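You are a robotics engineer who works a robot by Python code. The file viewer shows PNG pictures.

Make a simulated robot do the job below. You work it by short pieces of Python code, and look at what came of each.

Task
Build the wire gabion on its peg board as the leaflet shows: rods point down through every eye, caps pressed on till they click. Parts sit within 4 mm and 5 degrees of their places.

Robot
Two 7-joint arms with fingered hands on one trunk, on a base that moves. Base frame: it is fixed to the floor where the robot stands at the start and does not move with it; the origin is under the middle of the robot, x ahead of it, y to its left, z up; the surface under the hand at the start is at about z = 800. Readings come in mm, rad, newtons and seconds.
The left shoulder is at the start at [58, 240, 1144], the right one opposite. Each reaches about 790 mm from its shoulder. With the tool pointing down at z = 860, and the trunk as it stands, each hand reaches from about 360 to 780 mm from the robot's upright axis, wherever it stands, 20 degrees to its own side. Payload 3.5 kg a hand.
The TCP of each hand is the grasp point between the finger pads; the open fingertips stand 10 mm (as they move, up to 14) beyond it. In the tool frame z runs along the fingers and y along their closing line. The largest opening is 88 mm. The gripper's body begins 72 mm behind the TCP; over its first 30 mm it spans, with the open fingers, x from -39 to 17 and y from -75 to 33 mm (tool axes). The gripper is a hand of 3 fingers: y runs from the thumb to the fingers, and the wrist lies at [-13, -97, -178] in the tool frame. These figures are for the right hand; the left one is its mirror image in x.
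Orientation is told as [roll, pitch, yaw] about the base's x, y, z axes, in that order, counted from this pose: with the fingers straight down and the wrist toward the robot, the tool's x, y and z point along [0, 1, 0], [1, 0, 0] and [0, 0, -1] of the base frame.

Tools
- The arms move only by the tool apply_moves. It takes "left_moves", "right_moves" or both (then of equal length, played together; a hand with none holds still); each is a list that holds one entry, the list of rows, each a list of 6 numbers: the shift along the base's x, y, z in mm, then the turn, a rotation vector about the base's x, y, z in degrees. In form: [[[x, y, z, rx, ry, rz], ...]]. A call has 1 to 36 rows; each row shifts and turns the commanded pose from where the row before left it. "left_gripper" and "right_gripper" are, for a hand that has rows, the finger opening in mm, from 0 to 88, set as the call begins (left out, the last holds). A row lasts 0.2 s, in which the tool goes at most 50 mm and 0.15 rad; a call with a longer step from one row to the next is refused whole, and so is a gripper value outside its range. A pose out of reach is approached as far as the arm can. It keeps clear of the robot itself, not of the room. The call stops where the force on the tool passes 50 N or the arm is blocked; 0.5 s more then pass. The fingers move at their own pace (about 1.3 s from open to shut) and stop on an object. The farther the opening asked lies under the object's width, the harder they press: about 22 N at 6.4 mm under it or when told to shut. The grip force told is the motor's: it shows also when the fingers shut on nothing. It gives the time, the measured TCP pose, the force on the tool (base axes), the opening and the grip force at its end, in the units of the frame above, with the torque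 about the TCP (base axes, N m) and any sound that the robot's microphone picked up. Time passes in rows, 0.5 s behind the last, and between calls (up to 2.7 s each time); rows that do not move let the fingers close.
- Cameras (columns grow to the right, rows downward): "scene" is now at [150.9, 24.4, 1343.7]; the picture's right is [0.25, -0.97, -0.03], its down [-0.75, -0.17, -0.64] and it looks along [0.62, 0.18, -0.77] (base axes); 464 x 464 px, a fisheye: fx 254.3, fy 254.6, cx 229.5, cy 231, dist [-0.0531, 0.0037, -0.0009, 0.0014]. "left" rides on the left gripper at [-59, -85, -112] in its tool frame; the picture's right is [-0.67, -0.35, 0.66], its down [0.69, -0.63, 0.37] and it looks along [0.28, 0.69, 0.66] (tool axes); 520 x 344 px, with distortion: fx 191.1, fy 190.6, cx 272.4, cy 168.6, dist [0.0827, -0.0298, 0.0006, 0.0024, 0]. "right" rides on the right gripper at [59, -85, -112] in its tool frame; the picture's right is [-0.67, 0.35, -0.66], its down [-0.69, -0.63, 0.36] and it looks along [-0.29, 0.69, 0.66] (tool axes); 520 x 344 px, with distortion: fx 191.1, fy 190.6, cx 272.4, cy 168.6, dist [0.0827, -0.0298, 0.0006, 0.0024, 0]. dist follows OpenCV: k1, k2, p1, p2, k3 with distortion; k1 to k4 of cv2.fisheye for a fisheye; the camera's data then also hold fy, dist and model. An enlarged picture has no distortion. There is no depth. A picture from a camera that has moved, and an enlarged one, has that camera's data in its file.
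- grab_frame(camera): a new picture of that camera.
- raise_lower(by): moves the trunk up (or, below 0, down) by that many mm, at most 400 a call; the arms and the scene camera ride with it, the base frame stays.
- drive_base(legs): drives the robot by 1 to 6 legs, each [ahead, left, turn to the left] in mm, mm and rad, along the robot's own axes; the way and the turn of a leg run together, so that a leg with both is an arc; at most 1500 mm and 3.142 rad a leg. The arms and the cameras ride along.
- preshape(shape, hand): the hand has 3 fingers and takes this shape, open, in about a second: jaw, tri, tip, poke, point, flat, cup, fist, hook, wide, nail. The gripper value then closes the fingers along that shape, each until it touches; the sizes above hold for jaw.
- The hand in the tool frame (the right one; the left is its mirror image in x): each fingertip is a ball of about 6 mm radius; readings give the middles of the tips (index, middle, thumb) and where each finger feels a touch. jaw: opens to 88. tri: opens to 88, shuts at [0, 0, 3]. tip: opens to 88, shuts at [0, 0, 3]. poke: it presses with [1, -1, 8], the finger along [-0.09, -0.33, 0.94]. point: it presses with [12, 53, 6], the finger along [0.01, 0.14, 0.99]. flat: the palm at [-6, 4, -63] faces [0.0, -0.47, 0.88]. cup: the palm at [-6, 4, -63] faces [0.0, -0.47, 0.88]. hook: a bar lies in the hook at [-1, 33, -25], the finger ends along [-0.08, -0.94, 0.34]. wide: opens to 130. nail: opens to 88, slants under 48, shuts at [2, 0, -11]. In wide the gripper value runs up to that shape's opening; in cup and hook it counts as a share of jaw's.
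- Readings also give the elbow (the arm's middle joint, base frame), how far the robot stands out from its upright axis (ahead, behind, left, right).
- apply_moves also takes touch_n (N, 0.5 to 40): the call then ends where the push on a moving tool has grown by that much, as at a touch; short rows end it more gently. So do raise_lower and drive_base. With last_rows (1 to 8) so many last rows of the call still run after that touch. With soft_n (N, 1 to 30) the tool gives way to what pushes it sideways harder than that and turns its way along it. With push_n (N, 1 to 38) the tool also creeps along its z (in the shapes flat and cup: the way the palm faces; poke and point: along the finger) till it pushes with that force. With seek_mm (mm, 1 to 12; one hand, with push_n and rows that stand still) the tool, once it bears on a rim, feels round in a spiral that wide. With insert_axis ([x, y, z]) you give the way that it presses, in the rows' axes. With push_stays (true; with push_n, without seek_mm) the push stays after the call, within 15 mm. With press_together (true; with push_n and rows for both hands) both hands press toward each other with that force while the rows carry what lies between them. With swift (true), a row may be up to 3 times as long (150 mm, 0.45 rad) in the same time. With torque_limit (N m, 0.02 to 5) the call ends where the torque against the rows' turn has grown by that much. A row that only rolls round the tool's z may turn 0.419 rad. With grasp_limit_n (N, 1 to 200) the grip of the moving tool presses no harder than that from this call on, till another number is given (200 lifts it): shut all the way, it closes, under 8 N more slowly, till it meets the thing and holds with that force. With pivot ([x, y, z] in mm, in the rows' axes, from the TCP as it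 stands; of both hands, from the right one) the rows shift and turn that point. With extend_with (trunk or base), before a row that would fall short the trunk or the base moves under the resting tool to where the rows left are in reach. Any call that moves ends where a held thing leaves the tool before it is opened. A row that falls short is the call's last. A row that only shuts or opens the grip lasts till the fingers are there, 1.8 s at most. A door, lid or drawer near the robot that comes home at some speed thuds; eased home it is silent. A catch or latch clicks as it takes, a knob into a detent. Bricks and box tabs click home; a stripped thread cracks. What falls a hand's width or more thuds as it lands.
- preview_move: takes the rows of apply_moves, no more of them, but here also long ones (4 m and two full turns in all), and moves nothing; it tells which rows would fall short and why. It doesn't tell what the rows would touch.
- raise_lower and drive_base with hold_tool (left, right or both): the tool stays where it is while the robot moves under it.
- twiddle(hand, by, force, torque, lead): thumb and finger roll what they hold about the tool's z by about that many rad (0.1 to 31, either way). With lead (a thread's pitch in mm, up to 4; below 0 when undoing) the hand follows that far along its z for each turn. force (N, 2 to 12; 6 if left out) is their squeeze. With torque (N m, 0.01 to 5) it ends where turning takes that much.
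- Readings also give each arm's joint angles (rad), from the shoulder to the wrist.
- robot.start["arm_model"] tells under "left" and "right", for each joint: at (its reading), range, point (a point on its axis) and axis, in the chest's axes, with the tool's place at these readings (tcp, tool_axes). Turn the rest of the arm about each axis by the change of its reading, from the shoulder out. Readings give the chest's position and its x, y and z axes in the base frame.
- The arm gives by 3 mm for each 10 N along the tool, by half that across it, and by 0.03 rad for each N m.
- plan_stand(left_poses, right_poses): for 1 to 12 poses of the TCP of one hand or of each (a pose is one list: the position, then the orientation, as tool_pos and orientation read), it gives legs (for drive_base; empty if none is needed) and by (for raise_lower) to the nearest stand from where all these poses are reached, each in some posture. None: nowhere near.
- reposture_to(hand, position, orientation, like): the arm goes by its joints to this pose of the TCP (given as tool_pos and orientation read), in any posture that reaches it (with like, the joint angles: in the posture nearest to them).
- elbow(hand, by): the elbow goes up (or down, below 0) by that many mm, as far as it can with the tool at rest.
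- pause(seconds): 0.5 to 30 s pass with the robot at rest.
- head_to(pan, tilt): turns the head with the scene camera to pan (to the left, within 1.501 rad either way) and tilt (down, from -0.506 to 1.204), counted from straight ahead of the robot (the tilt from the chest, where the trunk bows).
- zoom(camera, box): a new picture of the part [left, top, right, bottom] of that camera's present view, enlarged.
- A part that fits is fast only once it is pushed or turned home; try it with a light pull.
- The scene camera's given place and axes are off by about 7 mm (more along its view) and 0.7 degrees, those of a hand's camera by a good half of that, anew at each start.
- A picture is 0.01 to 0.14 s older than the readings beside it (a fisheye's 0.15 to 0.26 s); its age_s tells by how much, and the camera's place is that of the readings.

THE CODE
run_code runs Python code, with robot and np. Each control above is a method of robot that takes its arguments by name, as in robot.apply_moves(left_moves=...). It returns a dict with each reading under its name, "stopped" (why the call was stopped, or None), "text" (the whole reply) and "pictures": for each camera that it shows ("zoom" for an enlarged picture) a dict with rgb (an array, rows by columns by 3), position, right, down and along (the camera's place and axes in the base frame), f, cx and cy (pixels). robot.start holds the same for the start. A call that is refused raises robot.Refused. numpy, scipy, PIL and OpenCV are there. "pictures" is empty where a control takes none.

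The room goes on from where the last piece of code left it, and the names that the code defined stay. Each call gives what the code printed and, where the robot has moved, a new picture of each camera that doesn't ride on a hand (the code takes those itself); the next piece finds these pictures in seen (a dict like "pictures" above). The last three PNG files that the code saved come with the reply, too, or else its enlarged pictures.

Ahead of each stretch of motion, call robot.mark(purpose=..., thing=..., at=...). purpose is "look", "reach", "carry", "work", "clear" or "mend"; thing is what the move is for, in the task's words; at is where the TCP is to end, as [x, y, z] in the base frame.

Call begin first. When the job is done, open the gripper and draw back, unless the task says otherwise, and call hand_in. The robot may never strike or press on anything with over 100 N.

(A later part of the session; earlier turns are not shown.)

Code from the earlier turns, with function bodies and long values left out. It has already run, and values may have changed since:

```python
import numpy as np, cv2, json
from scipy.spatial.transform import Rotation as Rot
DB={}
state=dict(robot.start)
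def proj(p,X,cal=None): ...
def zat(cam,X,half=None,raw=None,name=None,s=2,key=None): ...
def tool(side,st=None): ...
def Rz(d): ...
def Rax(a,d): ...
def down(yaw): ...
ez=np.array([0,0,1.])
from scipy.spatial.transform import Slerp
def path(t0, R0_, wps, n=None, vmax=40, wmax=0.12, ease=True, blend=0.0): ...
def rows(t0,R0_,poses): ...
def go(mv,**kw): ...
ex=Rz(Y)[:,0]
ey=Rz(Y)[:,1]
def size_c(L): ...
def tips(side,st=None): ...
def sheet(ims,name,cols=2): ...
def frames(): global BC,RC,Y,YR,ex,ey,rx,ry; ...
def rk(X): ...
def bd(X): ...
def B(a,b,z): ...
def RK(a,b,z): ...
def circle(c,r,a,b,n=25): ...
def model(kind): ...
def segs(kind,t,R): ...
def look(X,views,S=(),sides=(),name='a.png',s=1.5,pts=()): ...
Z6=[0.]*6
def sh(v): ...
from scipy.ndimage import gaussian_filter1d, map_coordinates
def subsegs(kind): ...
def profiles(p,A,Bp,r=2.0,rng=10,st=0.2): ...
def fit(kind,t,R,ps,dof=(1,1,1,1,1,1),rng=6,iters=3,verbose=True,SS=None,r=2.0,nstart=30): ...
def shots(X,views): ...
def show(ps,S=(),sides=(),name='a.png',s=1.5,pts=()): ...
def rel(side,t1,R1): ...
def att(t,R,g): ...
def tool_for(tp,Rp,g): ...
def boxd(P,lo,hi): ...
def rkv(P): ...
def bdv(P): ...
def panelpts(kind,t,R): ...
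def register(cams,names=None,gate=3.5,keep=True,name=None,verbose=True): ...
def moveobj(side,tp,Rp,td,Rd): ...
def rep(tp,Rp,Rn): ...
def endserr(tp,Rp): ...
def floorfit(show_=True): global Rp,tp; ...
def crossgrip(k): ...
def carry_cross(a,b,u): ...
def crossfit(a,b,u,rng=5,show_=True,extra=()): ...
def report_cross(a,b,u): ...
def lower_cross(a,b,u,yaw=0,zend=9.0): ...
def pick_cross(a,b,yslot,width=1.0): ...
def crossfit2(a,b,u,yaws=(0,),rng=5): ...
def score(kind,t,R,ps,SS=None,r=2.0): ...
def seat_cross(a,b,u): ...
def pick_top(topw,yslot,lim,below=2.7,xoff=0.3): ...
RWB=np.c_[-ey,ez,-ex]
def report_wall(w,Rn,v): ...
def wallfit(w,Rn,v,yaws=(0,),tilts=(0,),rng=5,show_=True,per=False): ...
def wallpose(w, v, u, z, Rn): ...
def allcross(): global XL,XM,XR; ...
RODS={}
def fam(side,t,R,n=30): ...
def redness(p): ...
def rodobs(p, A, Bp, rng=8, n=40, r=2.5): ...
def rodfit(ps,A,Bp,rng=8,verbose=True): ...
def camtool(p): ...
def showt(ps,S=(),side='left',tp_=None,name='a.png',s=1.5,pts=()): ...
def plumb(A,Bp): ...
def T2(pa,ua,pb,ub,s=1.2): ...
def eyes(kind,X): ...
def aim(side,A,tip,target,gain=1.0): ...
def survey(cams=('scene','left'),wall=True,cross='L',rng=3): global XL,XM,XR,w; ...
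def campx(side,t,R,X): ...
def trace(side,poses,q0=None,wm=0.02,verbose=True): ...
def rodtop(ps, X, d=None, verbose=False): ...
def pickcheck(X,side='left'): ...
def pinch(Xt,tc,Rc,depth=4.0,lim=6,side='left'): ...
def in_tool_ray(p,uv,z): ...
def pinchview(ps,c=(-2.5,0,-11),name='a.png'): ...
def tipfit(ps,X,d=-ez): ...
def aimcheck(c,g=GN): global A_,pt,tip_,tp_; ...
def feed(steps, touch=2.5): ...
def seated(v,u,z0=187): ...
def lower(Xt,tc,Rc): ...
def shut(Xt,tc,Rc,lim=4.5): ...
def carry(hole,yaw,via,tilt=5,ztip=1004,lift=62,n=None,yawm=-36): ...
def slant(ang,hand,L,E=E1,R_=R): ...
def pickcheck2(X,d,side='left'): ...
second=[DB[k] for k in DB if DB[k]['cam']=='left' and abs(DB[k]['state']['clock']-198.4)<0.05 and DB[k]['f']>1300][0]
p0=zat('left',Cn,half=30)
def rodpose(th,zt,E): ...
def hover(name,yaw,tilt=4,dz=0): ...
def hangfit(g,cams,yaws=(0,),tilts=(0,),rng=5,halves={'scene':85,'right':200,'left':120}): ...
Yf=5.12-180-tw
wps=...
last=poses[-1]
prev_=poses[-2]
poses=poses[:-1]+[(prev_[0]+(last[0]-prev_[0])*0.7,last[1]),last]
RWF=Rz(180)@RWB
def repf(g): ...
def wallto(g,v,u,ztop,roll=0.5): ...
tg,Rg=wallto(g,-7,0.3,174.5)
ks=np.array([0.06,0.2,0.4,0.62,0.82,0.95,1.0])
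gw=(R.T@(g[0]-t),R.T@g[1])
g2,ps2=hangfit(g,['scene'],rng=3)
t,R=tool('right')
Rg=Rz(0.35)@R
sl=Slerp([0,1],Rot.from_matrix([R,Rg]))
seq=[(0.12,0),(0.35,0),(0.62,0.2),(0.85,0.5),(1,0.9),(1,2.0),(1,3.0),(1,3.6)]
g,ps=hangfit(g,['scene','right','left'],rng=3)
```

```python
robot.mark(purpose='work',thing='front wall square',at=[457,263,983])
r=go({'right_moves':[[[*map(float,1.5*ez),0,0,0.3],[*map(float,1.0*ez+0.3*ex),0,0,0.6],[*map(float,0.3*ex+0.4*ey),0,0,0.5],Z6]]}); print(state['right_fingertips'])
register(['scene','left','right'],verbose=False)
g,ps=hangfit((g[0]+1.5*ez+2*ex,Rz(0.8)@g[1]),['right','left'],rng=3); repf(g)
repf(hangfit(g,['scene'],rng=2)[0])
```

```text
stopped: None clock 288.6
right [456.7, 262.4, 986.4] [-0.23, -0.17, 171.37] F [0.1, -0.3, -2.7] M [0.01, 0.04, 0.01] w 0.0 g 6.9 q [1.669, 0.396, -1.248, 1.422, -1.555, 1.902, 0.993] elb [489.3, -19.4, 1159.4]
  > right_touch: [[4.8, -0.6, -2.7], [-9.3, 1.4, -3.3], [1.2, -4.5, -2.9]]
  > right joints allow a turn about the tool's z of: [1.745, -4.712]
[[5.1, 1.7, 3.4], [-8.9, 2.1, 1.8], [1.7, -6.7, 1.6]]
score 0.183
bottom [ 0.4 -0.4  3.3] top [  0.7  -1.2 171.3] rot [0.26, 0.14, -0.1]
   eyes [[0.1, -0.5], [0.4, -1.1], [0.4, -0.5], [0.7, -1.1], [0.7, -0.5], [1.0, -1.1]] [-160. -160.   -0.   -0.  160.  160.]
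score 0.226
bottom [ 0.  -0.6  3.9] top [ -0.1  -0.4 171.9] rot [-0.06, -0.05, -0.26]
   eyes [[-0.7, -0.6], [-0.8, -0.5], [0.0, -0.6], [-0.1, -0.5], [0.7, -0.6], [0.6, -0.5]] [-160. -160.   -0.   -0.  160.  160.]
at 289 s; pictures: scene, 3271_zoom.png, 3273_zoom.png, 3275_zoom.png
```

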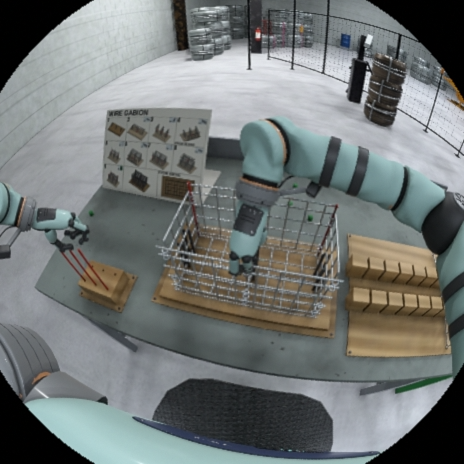

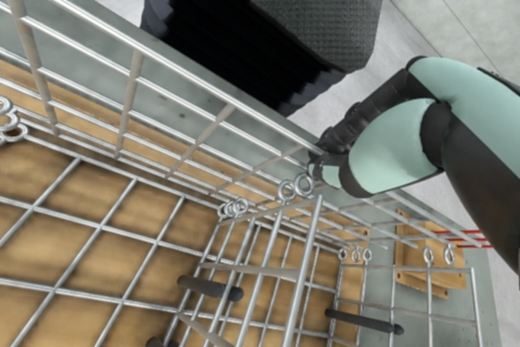

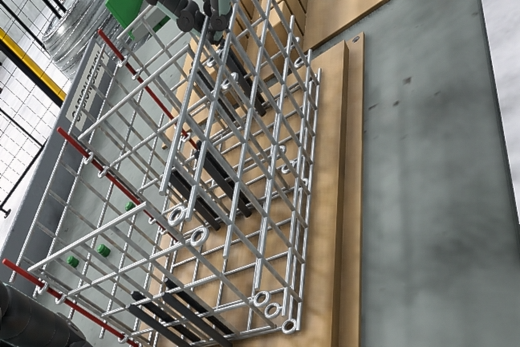

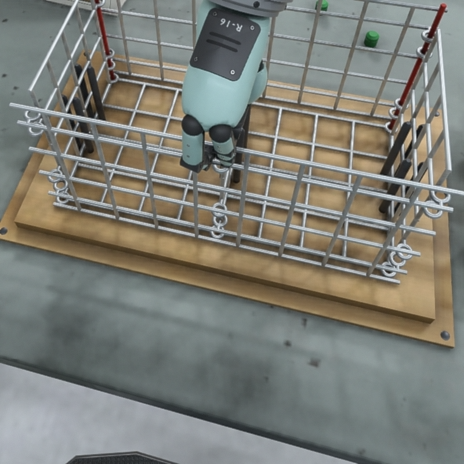

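```python
Xt,tc,Rc=pickcheck(RODS['FR'][0])
GP=np.array([-2.6,-0.6,-17.5]); d=Xt-(tc+Rc@GP); print(d)
robot.mark(purpose='reach',thing='first front rod (left hand); front wall set down (right hand)',at=[float(x) for x in tc+d])
r=go({'left_moves':[[sh(d*[0.7,0.7,0.4]),sh(d*[0.3,0.3,0.4]),sh(d*[0,0,0.2]),Z6]],'right_moves':[[sh(-1.2*ez),sh(-0.9*ez),sh(-0.6*ez),Z6]]})
Xt,tc,Rc=pickcheck(Xt)
g,ps=hangfit(g,['scene','right','left'],rng=2); repf(g)
pinchview([second,zat('left',Xt-8*ez,half=30)],name='b.png')
```

```text
top [ 372.3  579.1 1005.5] [0.3 0.3] in tool: by camera [-6.5 -0.8  1.2] by reading [-5.7 -0.6  1.7] [[-1.3, 13.1, -10.3], [6.6, -3.2, -39.2], [-2.5, -13.6, -10.8]]
[ -1.7  -3.4 -18.8]
stopped: None clock 290.5
left [374.2, 577.7, 988.9] [-0.17, -3.9, -44.86] F [-0.1, 0.2, -0.8] M [0.0, -0.02, 0.0] w 14.1 g 0.2 q [1.918, 2.346, -2.005, 2.267, 2.429, -0.974, -0.623] elb [21.3, 678.8, 1216.5]
right [457.1, 262.6, 984.2] [-0.23, -0.17, 171.26] F [-0.8, 0.1, -1.6] M [0.01, 0.01, 0.02] w 0.0 g 6.6 q [1.665, 0.396, -1.25, 1.426, -1.557, 1.897, 0.995] elb [487.3, -20.3, 1158.9]
  > right_touch: [[3.6, -0.6, -4.0], [-8.1, 1.3, -1.9], [1.1, -4.2, -2.5]]
  > left joints allow a turn about the tool's z of: [0.873, -0.524]
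  > right joints allow a turn about the tool's z of: [1.745, -4.712]
top [ 372.6  579.3 1005.7] [0.7 0.7] in tool: by camera [ -0.7  -0.8 -16.6] by reading [ -0.   -1.1 -16.9] [[-1.3, 13.1, -10.3], [6.6, -3.2, -39.2], [-2.5, -13.6, -10.8]]
score 0.185
bottom [ 0.  -0.7  3.2] top [  0.2  -0.9 171.2] rot [0.07, 0.07, -0.14]
   eyes [[-0.3, -0.8], [-0.2, -0.9], [0.1, -0.8], [0.2, -0.9], [0.5, -0.8], [0.6, -0.9]] [-160. -160.   -0.   -0.  160.  160.]
at 291 s; pictures: scene, a.png, b.png
```

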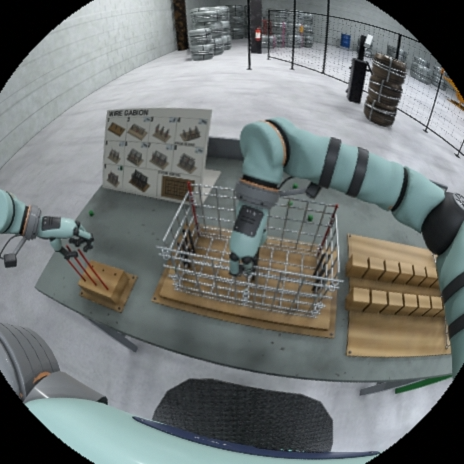

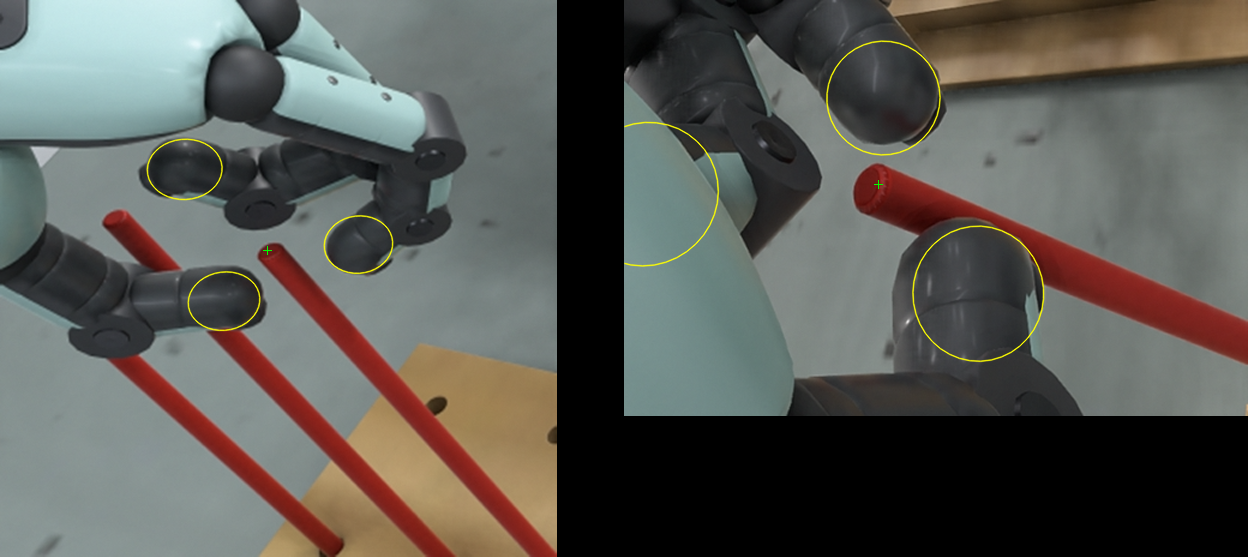

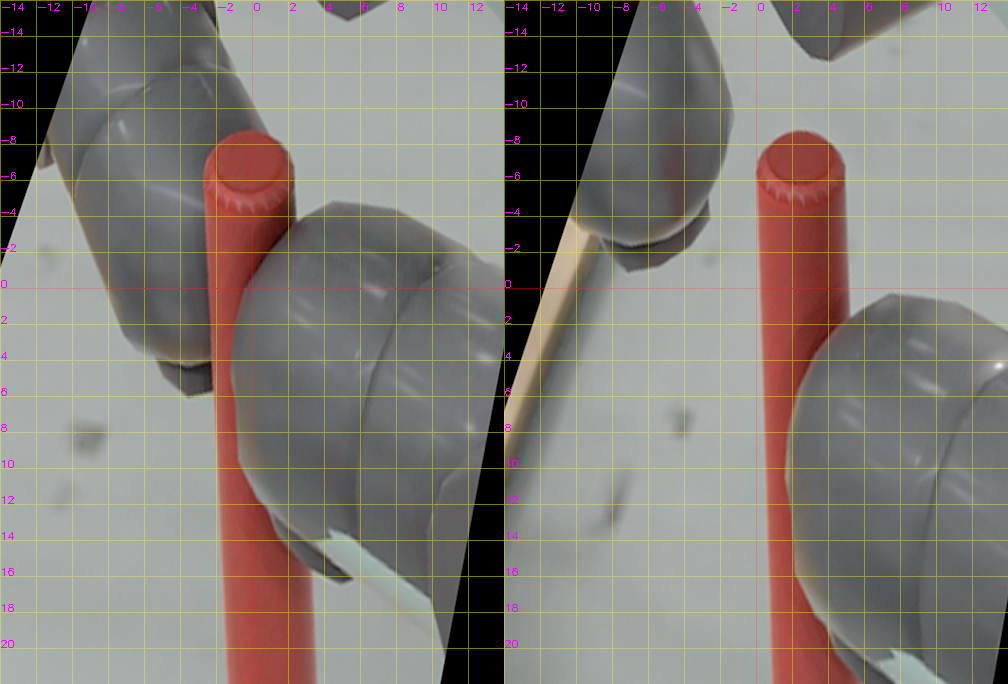

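```python
def viewoff(p,c=(-2.5,0,-11)):
    tc,Rc=camtool(p); a=np.arange(-10,12,0.05); out=[]
    for z in(-4.5,-4,-3.5):
        X=tc+Rc@np.array(c)+a[:,None]*(Rc@[0.82,-0.57,0])+z*Rc[:,2]; uv=proj(p,X); pr=map_coordinates(redness(p),[uv[:,1],uv[:,0]],order=1,mode='nearest'); i=np.nonzero(pr>0.5*pr.max())[0]
        out.append(a[i[0]]+2.45)
    return float(np.median(out))
print('ref',viewoff(second),viewoff(p0))
t,R=tool('left')
r=go({'left_moves':[[sh(R@[1.5,0,0]),sh(R@[1.3,0,0])]]})
Xt,tc,Rc=pickcheck(RODS['FR'][0]); p=zat('left',Xt-8*ez,half=30); print('view',viewoff(p)); pinchview([second,p],name='b.png')
```

```text
ref -0.09999999999989395 -0.3999999999998982
stopped: None clock 291.0
left [376.2, 578.9, 989.5] [-0.17, -3.9, -44.86] F [-0.4, -0.7, -0.7] M [0.02, 0.0, 0.0] w 14.1 g 0.0 q [1.92, 2.342, -2.007, 2.26, 2.435, -0.976, -0.627] elb [26.8, 680.5, 1219.1]
  > right_touch: [[4.2, -1.2, -3.9], [-7.9, 0.7, -1.8], [0.3, -3.7, -4.4]]
  > left joints allow a turn about the tool's z of: [0.873, -0.698]
top [ 372.5  579.3 1005.5] [0.5 0.5] in tool: by camera [ -2.1  -0.7 -16.5] by reading [ -2.4  -1.8 -16.2] [[-1.3, 13.1, -10.3], [6.6, -3.2, -39.2], [-2.5, -13.6, -10.8]]
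view 1.5000000000001288
at 291 s; pictures: scene, a.png, b.png
```

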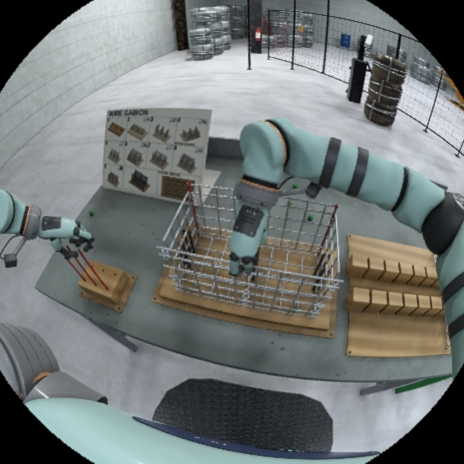

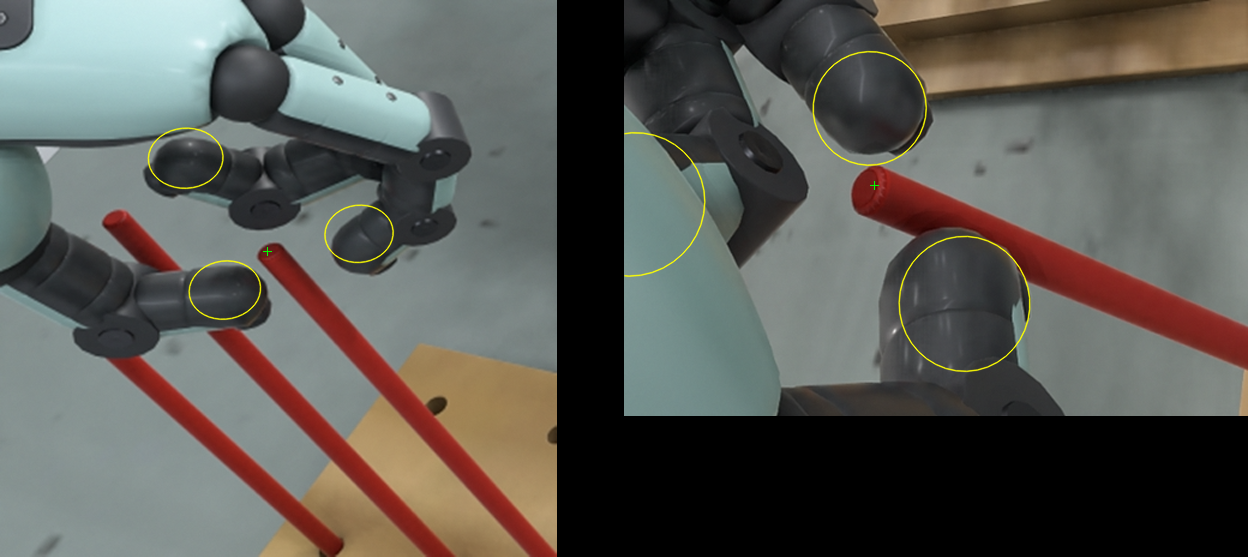

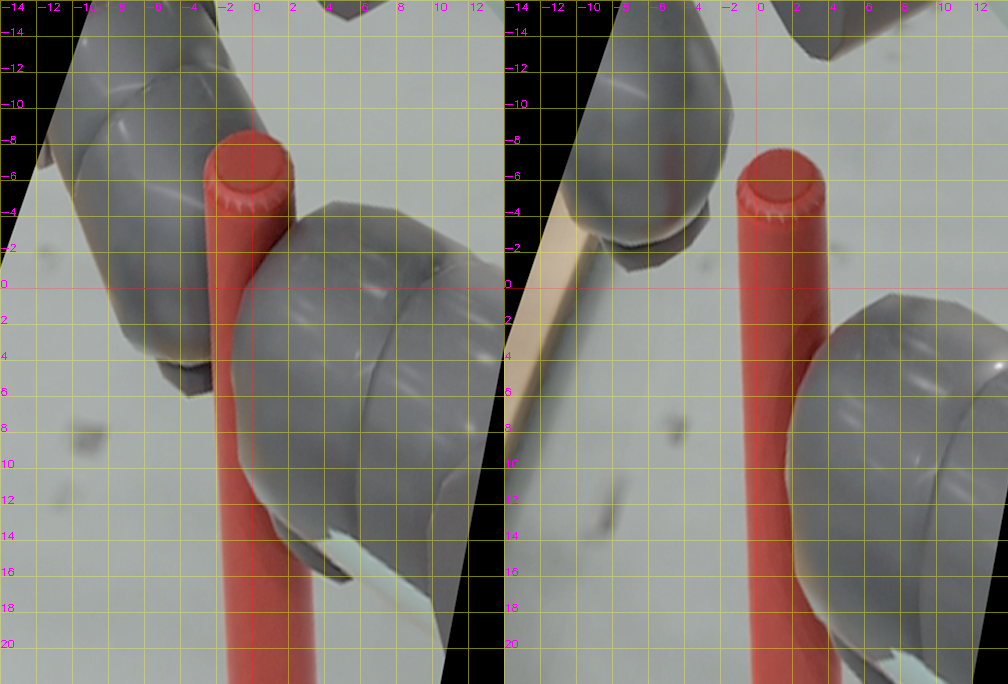

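```python
r=go({'left_moves':[[sh(R@[0.3,-0.5,0.7]),Z6]]},left_gripper=6)
Xt,tc,Rc=pickcheck(RODS['FR'][0]); p=zat('left',Xt-8*ez,half=30); print('view',viewoff(p)); pinchview([second,p],name='b.png')
```

```text
stopped: stopped in row 2 (left hand): the held thing left the tool; the commanded pose is now the measured one clock 293.0
left [375.3, 578.8, 987.2] [-0.17, -3.9, -44.86] F [0.0, -0.4, 0.4] M [0.01, -0.03, 0.02] w 5.0 g 0.0 q [1.92, 2.34, -2.011, 2.258, 2.435, -0.972, -0.632] elb [26.8, 680.5, 1219.1]
  > right_touch: [[4.1, -1.8, -4.0], [-7.6, 1.1, -1.9], [1.8, -4.3, -2.9]]
  > left joints allow a turn about the tool's z of: [0.873, -0.524]
  > stopped in row 2 (left hand): the held thing left the tool; the commanded pose is now the measured one
Traceback (most recent call last):
  File "code176", line 3, in <module>
    Xt,tc,Rc=pickcheck(RODS['FR'][0]); p=zat('left',Xt-8*ez,half=30); print('view',viewoff(p)); pinchview([second,p],name='b.png')
             ~~~~~~~~~^^^^^^^^^^^^^^^
  File "code120", line 27, in pickcheck
    print('top',Xt,e,'in tool: by camera',Rc.T@(Xt-tc),'by reading',R.T@(Xt-t),state[side+'_fingertips'])
                                                ~~^~~
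TypeError: unsupported operand type(s) for -: 'NoneType' and 'float'
at 293 s; pictures: scene, 3379_zoom.png, 3381_zoom.png, 3383_zoom.png
```

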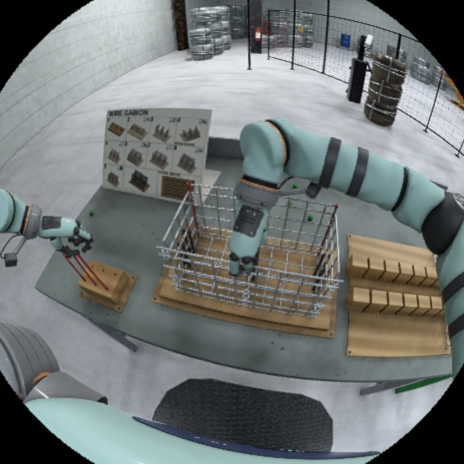

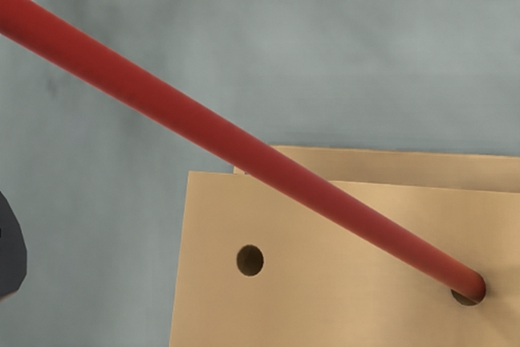

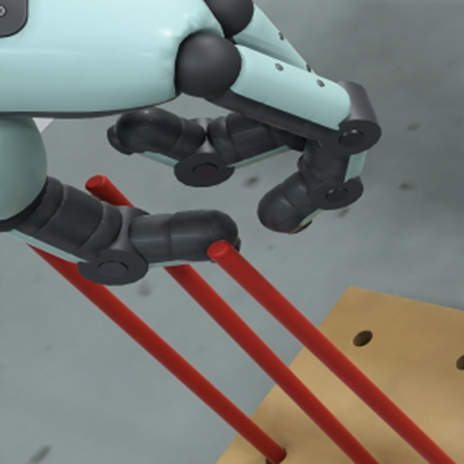

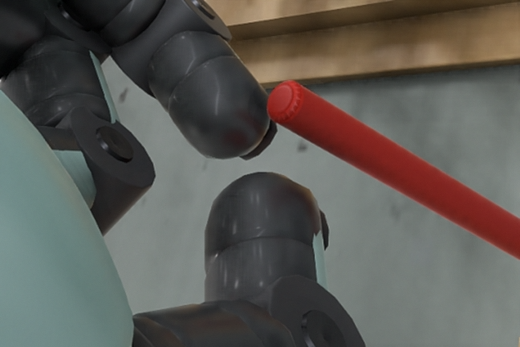

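```python
ps=shots(RODS['FR'][0]-60*ez,[('scene',30),('left',80)])
A_,B_=rodfit(ps,RODS['FR'][0]+[-7,-7,0],RODS['FR'][1],rng=8); t,R=tool('left'); tc,Rc=camtool(ps[1]); print(A_,Rc.T@(A_-tc),R.T@(A_-t))
RODS['FR']=(A_.copy(),B_.copy())
d=A_-(0.6*tc+0.4*t+R@GP); print(d)
robot.mark(purpose='mend',thing='first front rod',at=[float(x) for x in t+d])
r=go({'left_moves':[[Z6,sh(d*0.3),sh(d*0.45),sh(d*0.25),Z6,Z6]]},left_gripper=14,grasp_limit_n=200)
Xt,tc,Rc=pickcheck(RODS['FR'][0]); p=zat('left',Xt-8*ez,half=30); print('view',viewoff(p)); pinchview([second,p],name='b.png')
```

```text
n [40, 40] rms 0.04 width 4.4 lean [-1.3 -2. ]
[ 363.2  572.4 1004.9] [-14.3  -2.4 -17.6] [-13.2  -2.8 -17.9]
[-9.3 -6.5  0.2]
stopped: None clock 294.5
left [367.1, 573.8, 989.0] [-0.17, -3.9, -44.86] F [0.0, -0.1, 0.6] M [-0.04, 0.02, 0.0] w 11.9 g 0.0 q [1.904, 2.374, -1.995, 2.299, 2.421, -0.974, -0.616] elb [17.4, 673.6, 1212.8]
  > left_mean force: [-0.23, -0.3, 0.11]
  > right_mean force: [-0.12, -0.4, -1.79]
  > right_touch: [[3.3, -0.8, -3.8], [-8.2, 0.5, -1.8], [1.6, -3.2, -3.2]]
  > left joints allow a turn about the tool's z of: [0.873, -0.524]
top [ 363.7  573.  1004.6] [0.2 0.2] in tool: by camera [ -2.6  -0.8 -16.7] by reading [ -3.1  -0.8 -15.7] [[-1.5, 12.8, -9.5], [6.7, -2.3, -40.0], [-1.3, -12.6, -12.8]]
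view -0.19999999999989537
at 295 s; pictures: scene, a.png, b.png
```

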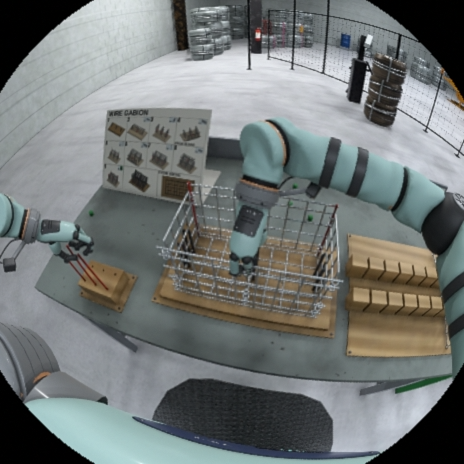

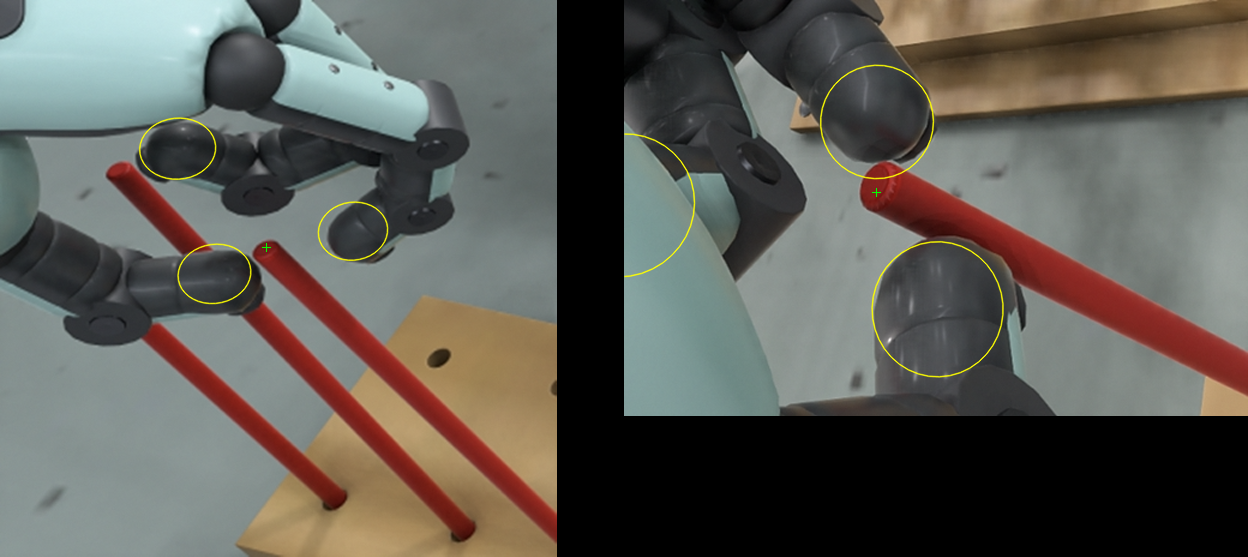

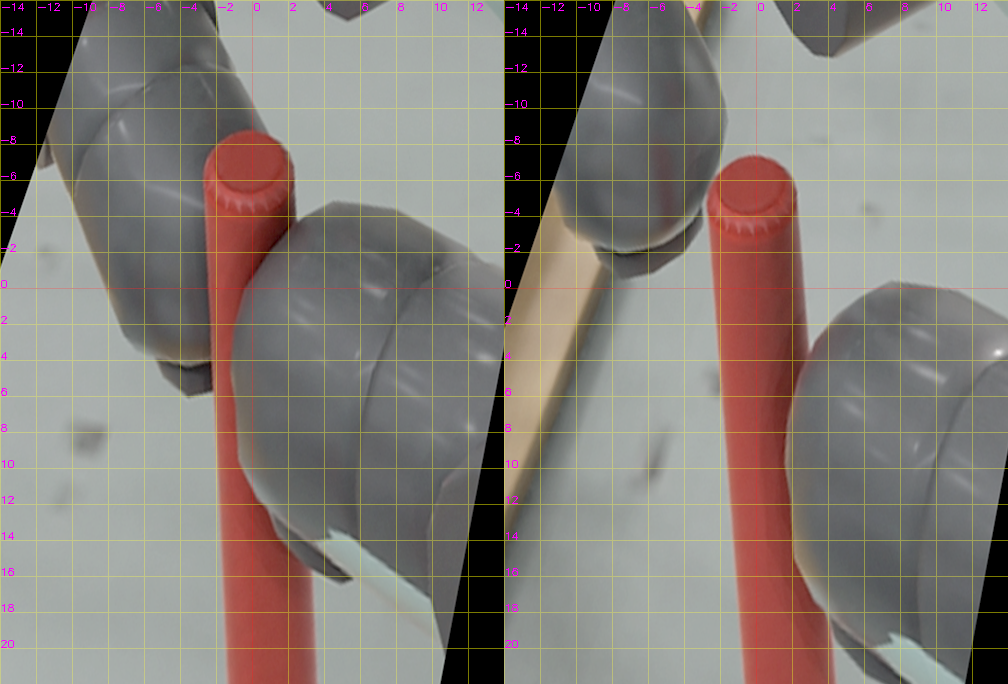

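```python
def shut0(Xt,lim=4.5):
    go({'left_moves':[[Z6,Z6]]},left_gripper=0,grasp_limit_n=lim); tt=np.array(state['left_fingertips']); print(tt.tolist())
    p=zat('left',Xt-8*ez,half=30); print('view',viewoff(p)); pinchview([second,p],name='b.png'); return tt[0,1]-tt[2,1]>12
print(shut0(Xt))
```

```text
stopped: None clock 296.0
left [367.1, 573.8, 989.0] [-0.17, -3.9, -44.86] F [0.9, 0.3, -0.5] M [-0.01, -0.01, -0.01] w 0.2 g 4.9 q [1.904, 2.374, -1.995, 2.299, 2.421, -0.974, -0.616] elb [17.4, 673.6, 1212.8]
  > left_mean force: [-0.08, 0.07, -0.31]
  > right_mean force: [0.06, -0.25, -1.77]
  > right_touch: [[4.1, -0.8, -3.8], [-7.8, 1.3, -2.4], [1.1, -4.4, -3.3]]
  > left joints allow a turn about the tool's z of: [0.873, -0.524]
[[-3.9, 2.5, -10.9], [7.7, -3.7, -45.1], [-2.6, -6.8, -13.5]]
view 11.050000000000264
False
at 296 s; pictures: scene, b.png
```

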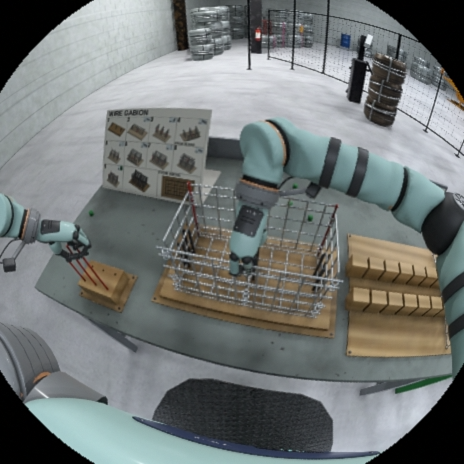

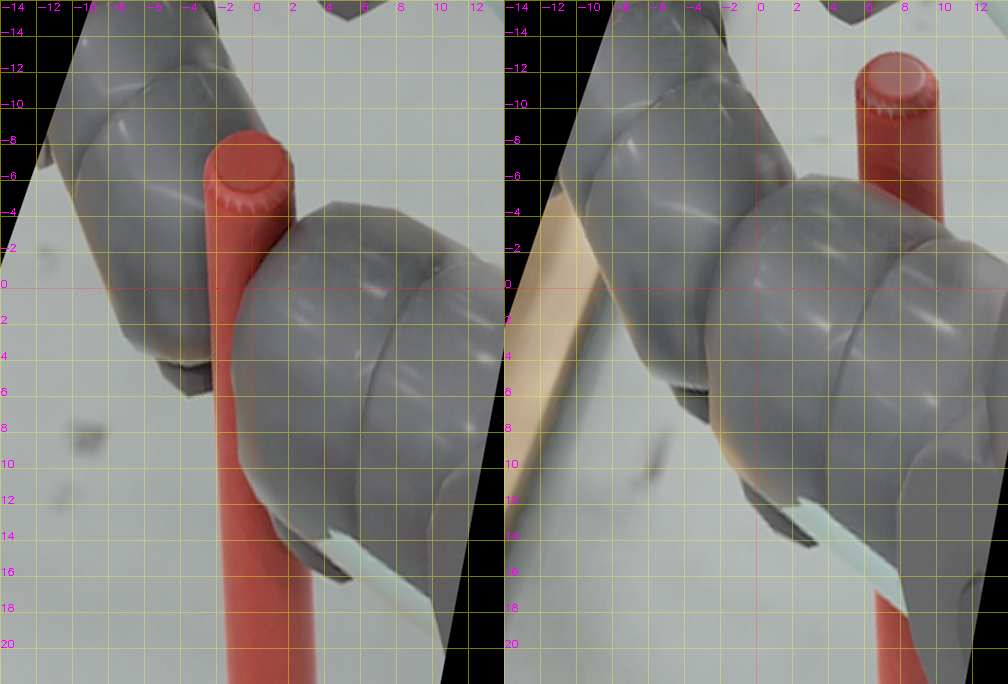

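```python
def recentre(name,guess):
    ps=shots(RODS[name][1]+95*ez,[('scene',30),('left',80)])
    A,Bq=rodfit(ps,guess,RODS[name][1],rng=8); t,R=tool('left'); tc,Rc=camtool(ps[1]); print(A,Rc.T@(A-tc),R.T@(A-t))
    RODS[name]=(A.copy(),Bq.copy()); d=A-(0.6*tc+0.4*t+R@GP); print(d)
    robot.mark(purpose='mend',thing='rod',at=[float(x) for x in t+d])
    go({'left_moves':[[Z6,sh(d*0.3),sh(d*0.45),sh(d*0.25),Z6,Z6]]},left_gripper=14,grasp_limit_n=200)
    Xt,tc,Rc=pickcheck(RODS[name][0]); p=zat('left',Xt-8*ez,half=30); print('view',viewoff(p)); pinchview([second,p],name='b.png'); return Xt,tc,Rc
GP=np.array([-2.7,-0.6,-18.0])
Xt,tc,Rc=recentre('FR',np.array([371,580,1004.9]))
```

```text
n [35, 33] rms 0.06 width 4.4 lean [1.3 0.1]
[ 371.5  579.8 1004.9] [  7.7   0.1 -16.9] [  7.3  -0.1 -16. ]
[ 7.8  6.7 -1.5]
stopped: None clock 298.0
left [373.5, 580.2, 987.5] [-0.17, -3.9, -44.86] F [-0.4, 0.5, -0.4] M [0.01, 0.03, 0.04] w 13.5 g 0.0 q [1.911, 2.346, -2.007, 2.262, 2.436, -0.97, -0.637] elb [21.4, 675.0, 1218.2]
  > left_mean force: [-0.09, 0.12, 0.13]
  > right_mean force: [-0.07, -0.21, -2.5]
  > right_touch: [[4.9, -1.5, -3.7], [-8.2, 1.2, -2.2], [1.1, -3.2, -3.1]]
  > left joints allow a turn about the tool's z of: [0.873, -0.524]
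top [ 371.1  579.3 1005.7] [0.4 0.4] in tool: by camera [ -2.4  -0.6 -18.7] by reading [ -2.4   0.2 -18.2] [[-1.9, 12.8, -11.2], [7.6, -3.2, -39.5], [-1.6, -14.2, -11.4]]
view 0.950000000000121
at 298 s; pictures: scene, a.png, b.png
```

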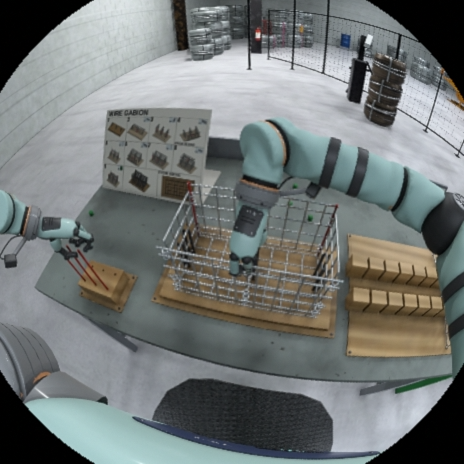

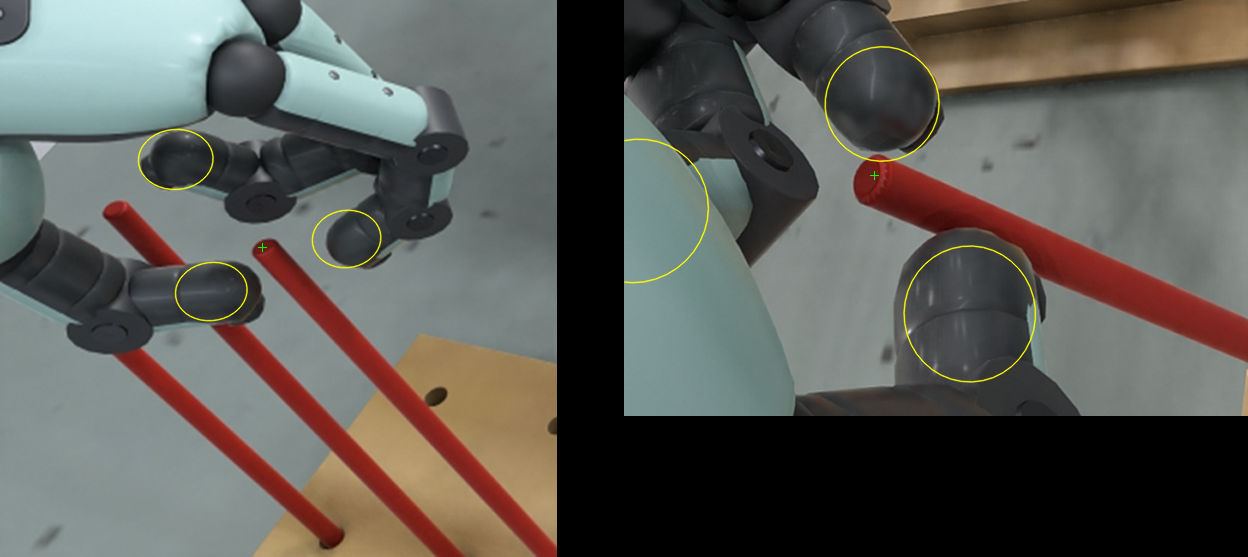

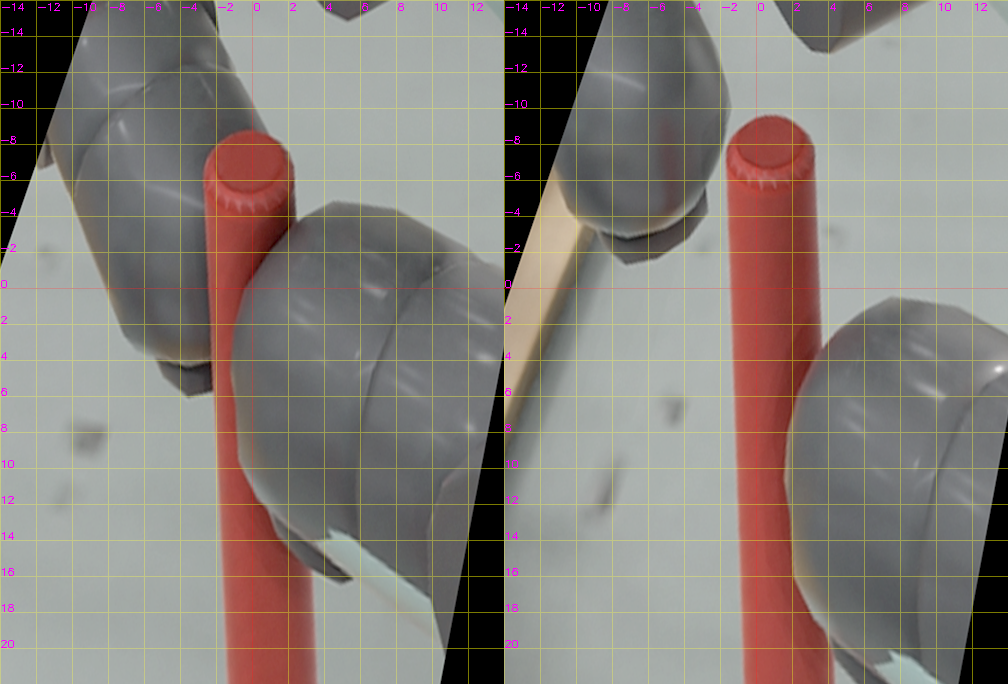

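```python
def softshut(Xt,dx,lim=2.6):
    t,R=tool('left')
    go({'left_moves':[[sh(R@[dx,0,0]),Z6,Z6,Z6,Z6]]},left_gripper=0,grasp_limit_n=lim); tt=np.array(state['left_fingertips']); print(tt.tolist())
    p=zat('left',Xt-8*ez,half=30); print('view',viewoff(p)); pinchview([second,p],name='b.png'); return p
p0=softshut(Xt,1.1)
```

```text
stopped: None clock 299.5
left [374.8, 579.9, 986.2] [-0.17, -3.9, -44.86] F [1.8, -0.2, 0.1] M [0.04, 0.02, 0.01] w 0.0 g 2.8 q [1.911, 2.34, -2.011, 2.257, 2.436, -0.967, -0.642] elb [23.1, 677.9, 1219.2]
  > left_mean force: [-0.03, 0.09, 0.02]
  > right_mean force: [0.12, -0.23, -1.85]
  > right_touch: [[4.7, -1.2, -4.7], [-8.4, 1.4, -1.7], [0.6, -4.5, -3.3]]
  > left joints allow a turn about the tool's z of: [0.873, -0.698]
[[-3.5, 3.5, -10.5], [6.3, -3.2, -41.2], [-2.1, -6.0, -12.8]]
view -7.55
at 299 s; pictures: scene, b.png
```

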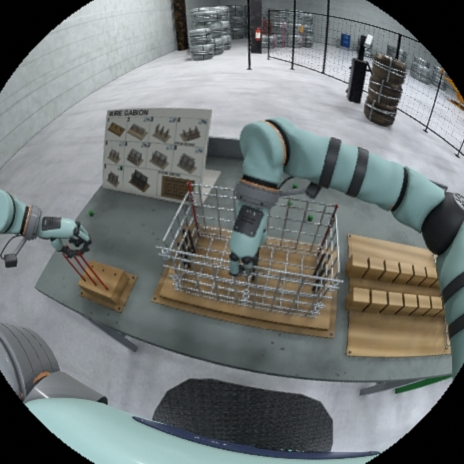

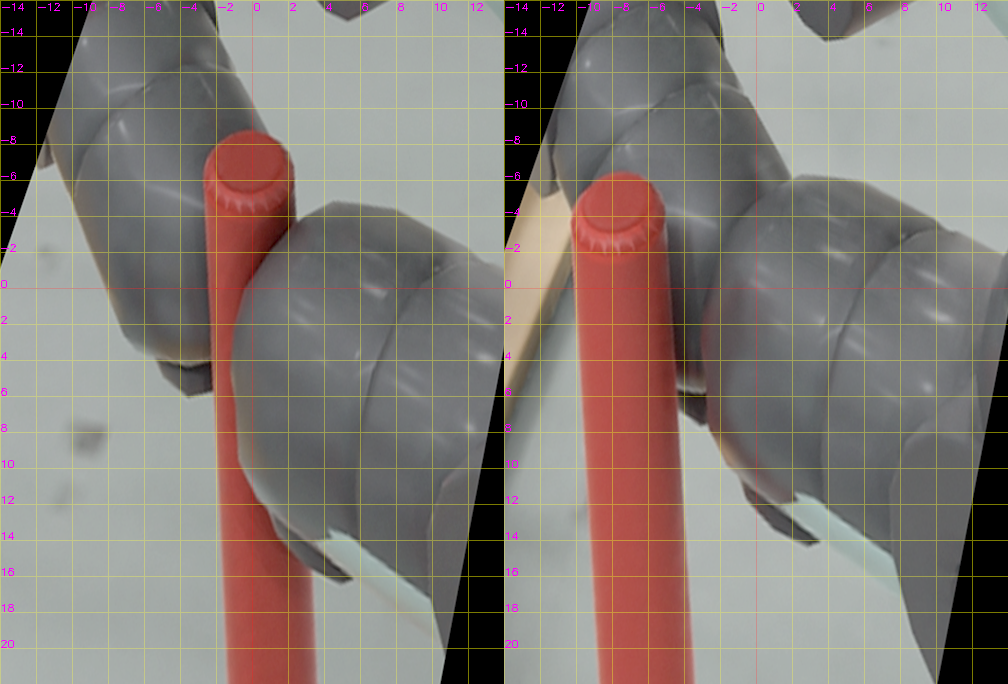

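```python
pre2=[DB[k] for k in DB if DB[k]['cam']=='left' and abs(DB[k]['state']['clock']-196.7)<0.05 and 1000<DB[k]['f']<1300]
pre3=[DB[k] for k in DB if DB[k]['cam']=='left' and abs(DB[k]['state']['clock']-220.5)<0.05 and 1000<DB[k]['f']<1300]
print([viewoff(p) for p in pre2],[viewoff(p) for p in pre3])
GP=np.array([-3.7,-0.6,-17.8])
Xt,tc,Rc=recentre('FR',np.array([364,573,1004.9]))
```

```text
Traceback (most recent call last):
  File "code181", line 4, in <module>
    print([viewoff(p) for p in pre2],[viewoff(p) for p in pre3])
           ~~~~~~~^^^
  File "code175", line 6, in viewoff
    out.append(a[i[0]]+2.45)
                 ~^^^
IndexError: index 0 is out of bounds for axis 0 with size 0
at 299 s; pictures: none, as the robot has not moved
```

```python
def viewoff(p,c=(-2.5,0,-11)):
    tc,Rc=camtool(p); a=np.arange(-10,12,0.05); out=[]
    for z in(-4.5,-4,-3.5):
        X=tc+Rc@np.array(c)+a[:,None]*(Rc@[0.82,-0.57,0])+z*Rc[:,2]; uv=proj(p,X); pr=map_coordinates(redness(p),[uv[:,1],uv[:,0]],order=1,mode='nearest'); i=np.nonzero(pr>max(0.15,0.5*pr.max()))[0]
        if len(i): out.append(a[i[0]]+2.45)
    return round(float(np.median(out)),2) if out else None
print([viewoff(p) for p in pre2],[viewoff(p) for p in pre3])
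GP=np.array([-3.7,-0.6,-17.8])
Xt,tc,Rc=recentre('FR',np.array([364,573,1004.9]))
```

```text
[None, None, None, -1.55, -0.3] [None, None, None, 0.35]
n [40, 40] rms 0.06 width 4.4 lean [ 0.1 -1.7]
[ 366.7  573.2 1004.9] [-11.5  -0.2 -18.8] [-10.5   0.3 -18.7]
[-4.8 -5.6  1. ]
stopped: None clock 301.4
left [370.5, 576.0, 988.4] [-0.17, -3.9, -44.86] F [-0.4, 0.5, 0.1] M [0.01, -0.02, 0.04] w 13.3 g 0.0 q [1.902, 2.36, -1.997, 2.285, 2.426, -0.967, -0.627] elb [16.7, 675.4, 1219.9]
  > left_mean force: [0.0, -0.02, -0.24]
  > right_mean force: [-0.04, -0.28, -1.96]
  > right_touch: [[4.1, -0.3, -4.9], [-7.4, 1.3, -2.0], [1.0, -3.9, -4.0]]
  > left joints allow a turn about the tool's z of: [1.047, -0.524]
top [ 366.5  573.4 1005.5] [0.3 0.3] in tool: by camera [ -4.1  -0.3 -18.3] by reading [ -4.8   0.2 -17.1] [[-1.4, 12.5, -10.8], [6.6, -3.5, -40.1], [-2.5, -12.9, -12.5]]
view -1.05
at 301 s; pictures: scene, a.png, b.png
```

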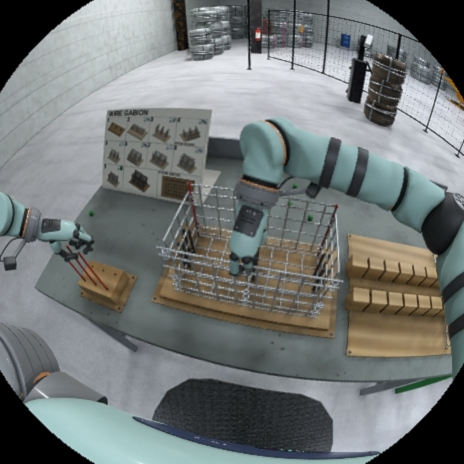

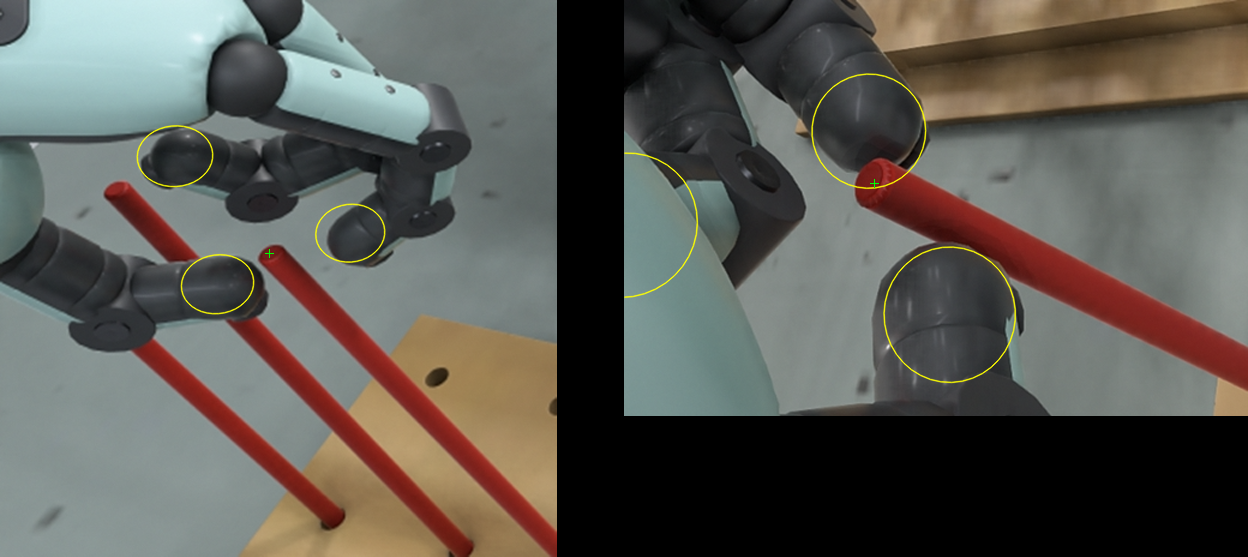

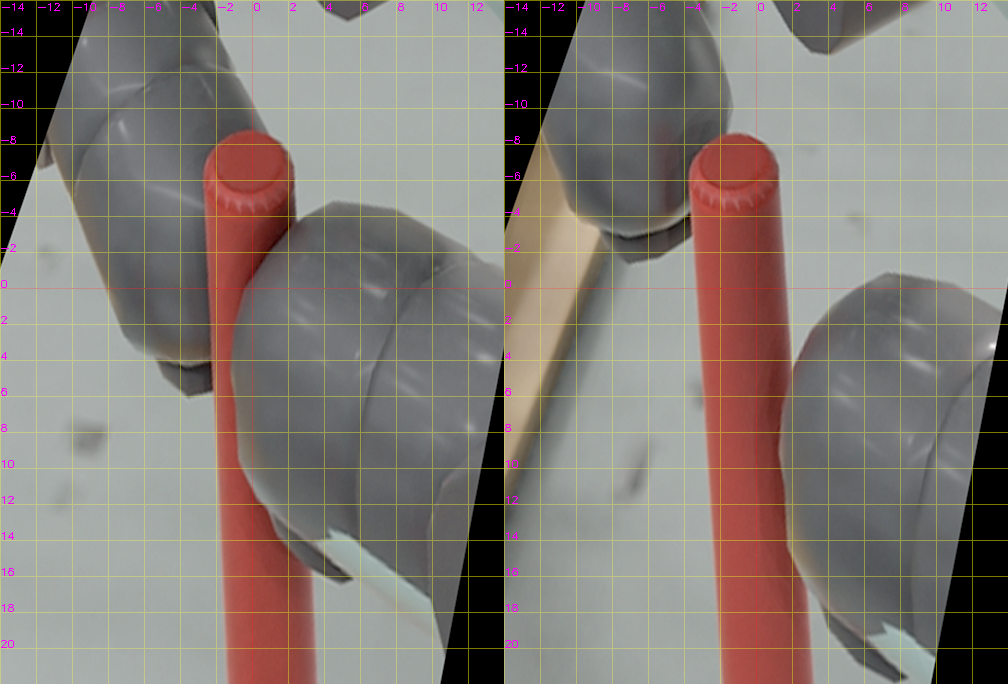

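```python
print(shut0(Xt,4))
```

```text
stopped: None clock 302.7
left [370.6, 576.1, 988.3] [-0.17, -3.9, -44.86] F [0.1, 0.1, 1.2] M [-0.05, 0.01, 0.01] w 1.1 g 4.0 q [1.902, 2.36, -1.997, 2.285, 2.426, -0.967, -0.627] elb [19.9, 678.2, 1218.2]
  > left_mean force: [0.11, -0.07, 0.0]
  > left_touch: [[-4.2, 1.0, -11.4], -, [-3.8, -3.7, -11.1]]
  > right_mean force: [0.06, -0.4, -1.95]
  > right_touch: [[4.2, -1.3, -4.2], [-8.4, 0.4, -1.2], [1.2, -3.6, -3.0]]
  > left joints allow a turn about the tool's z of: [1.047, -0.524]
[[-3.3, 5.6, -10.2], [7.0, -2.7, -43.5], [-1.8, -8.0, -12.1]]
view -1.85
True
at 303 s; pictures: scene, b.png
```

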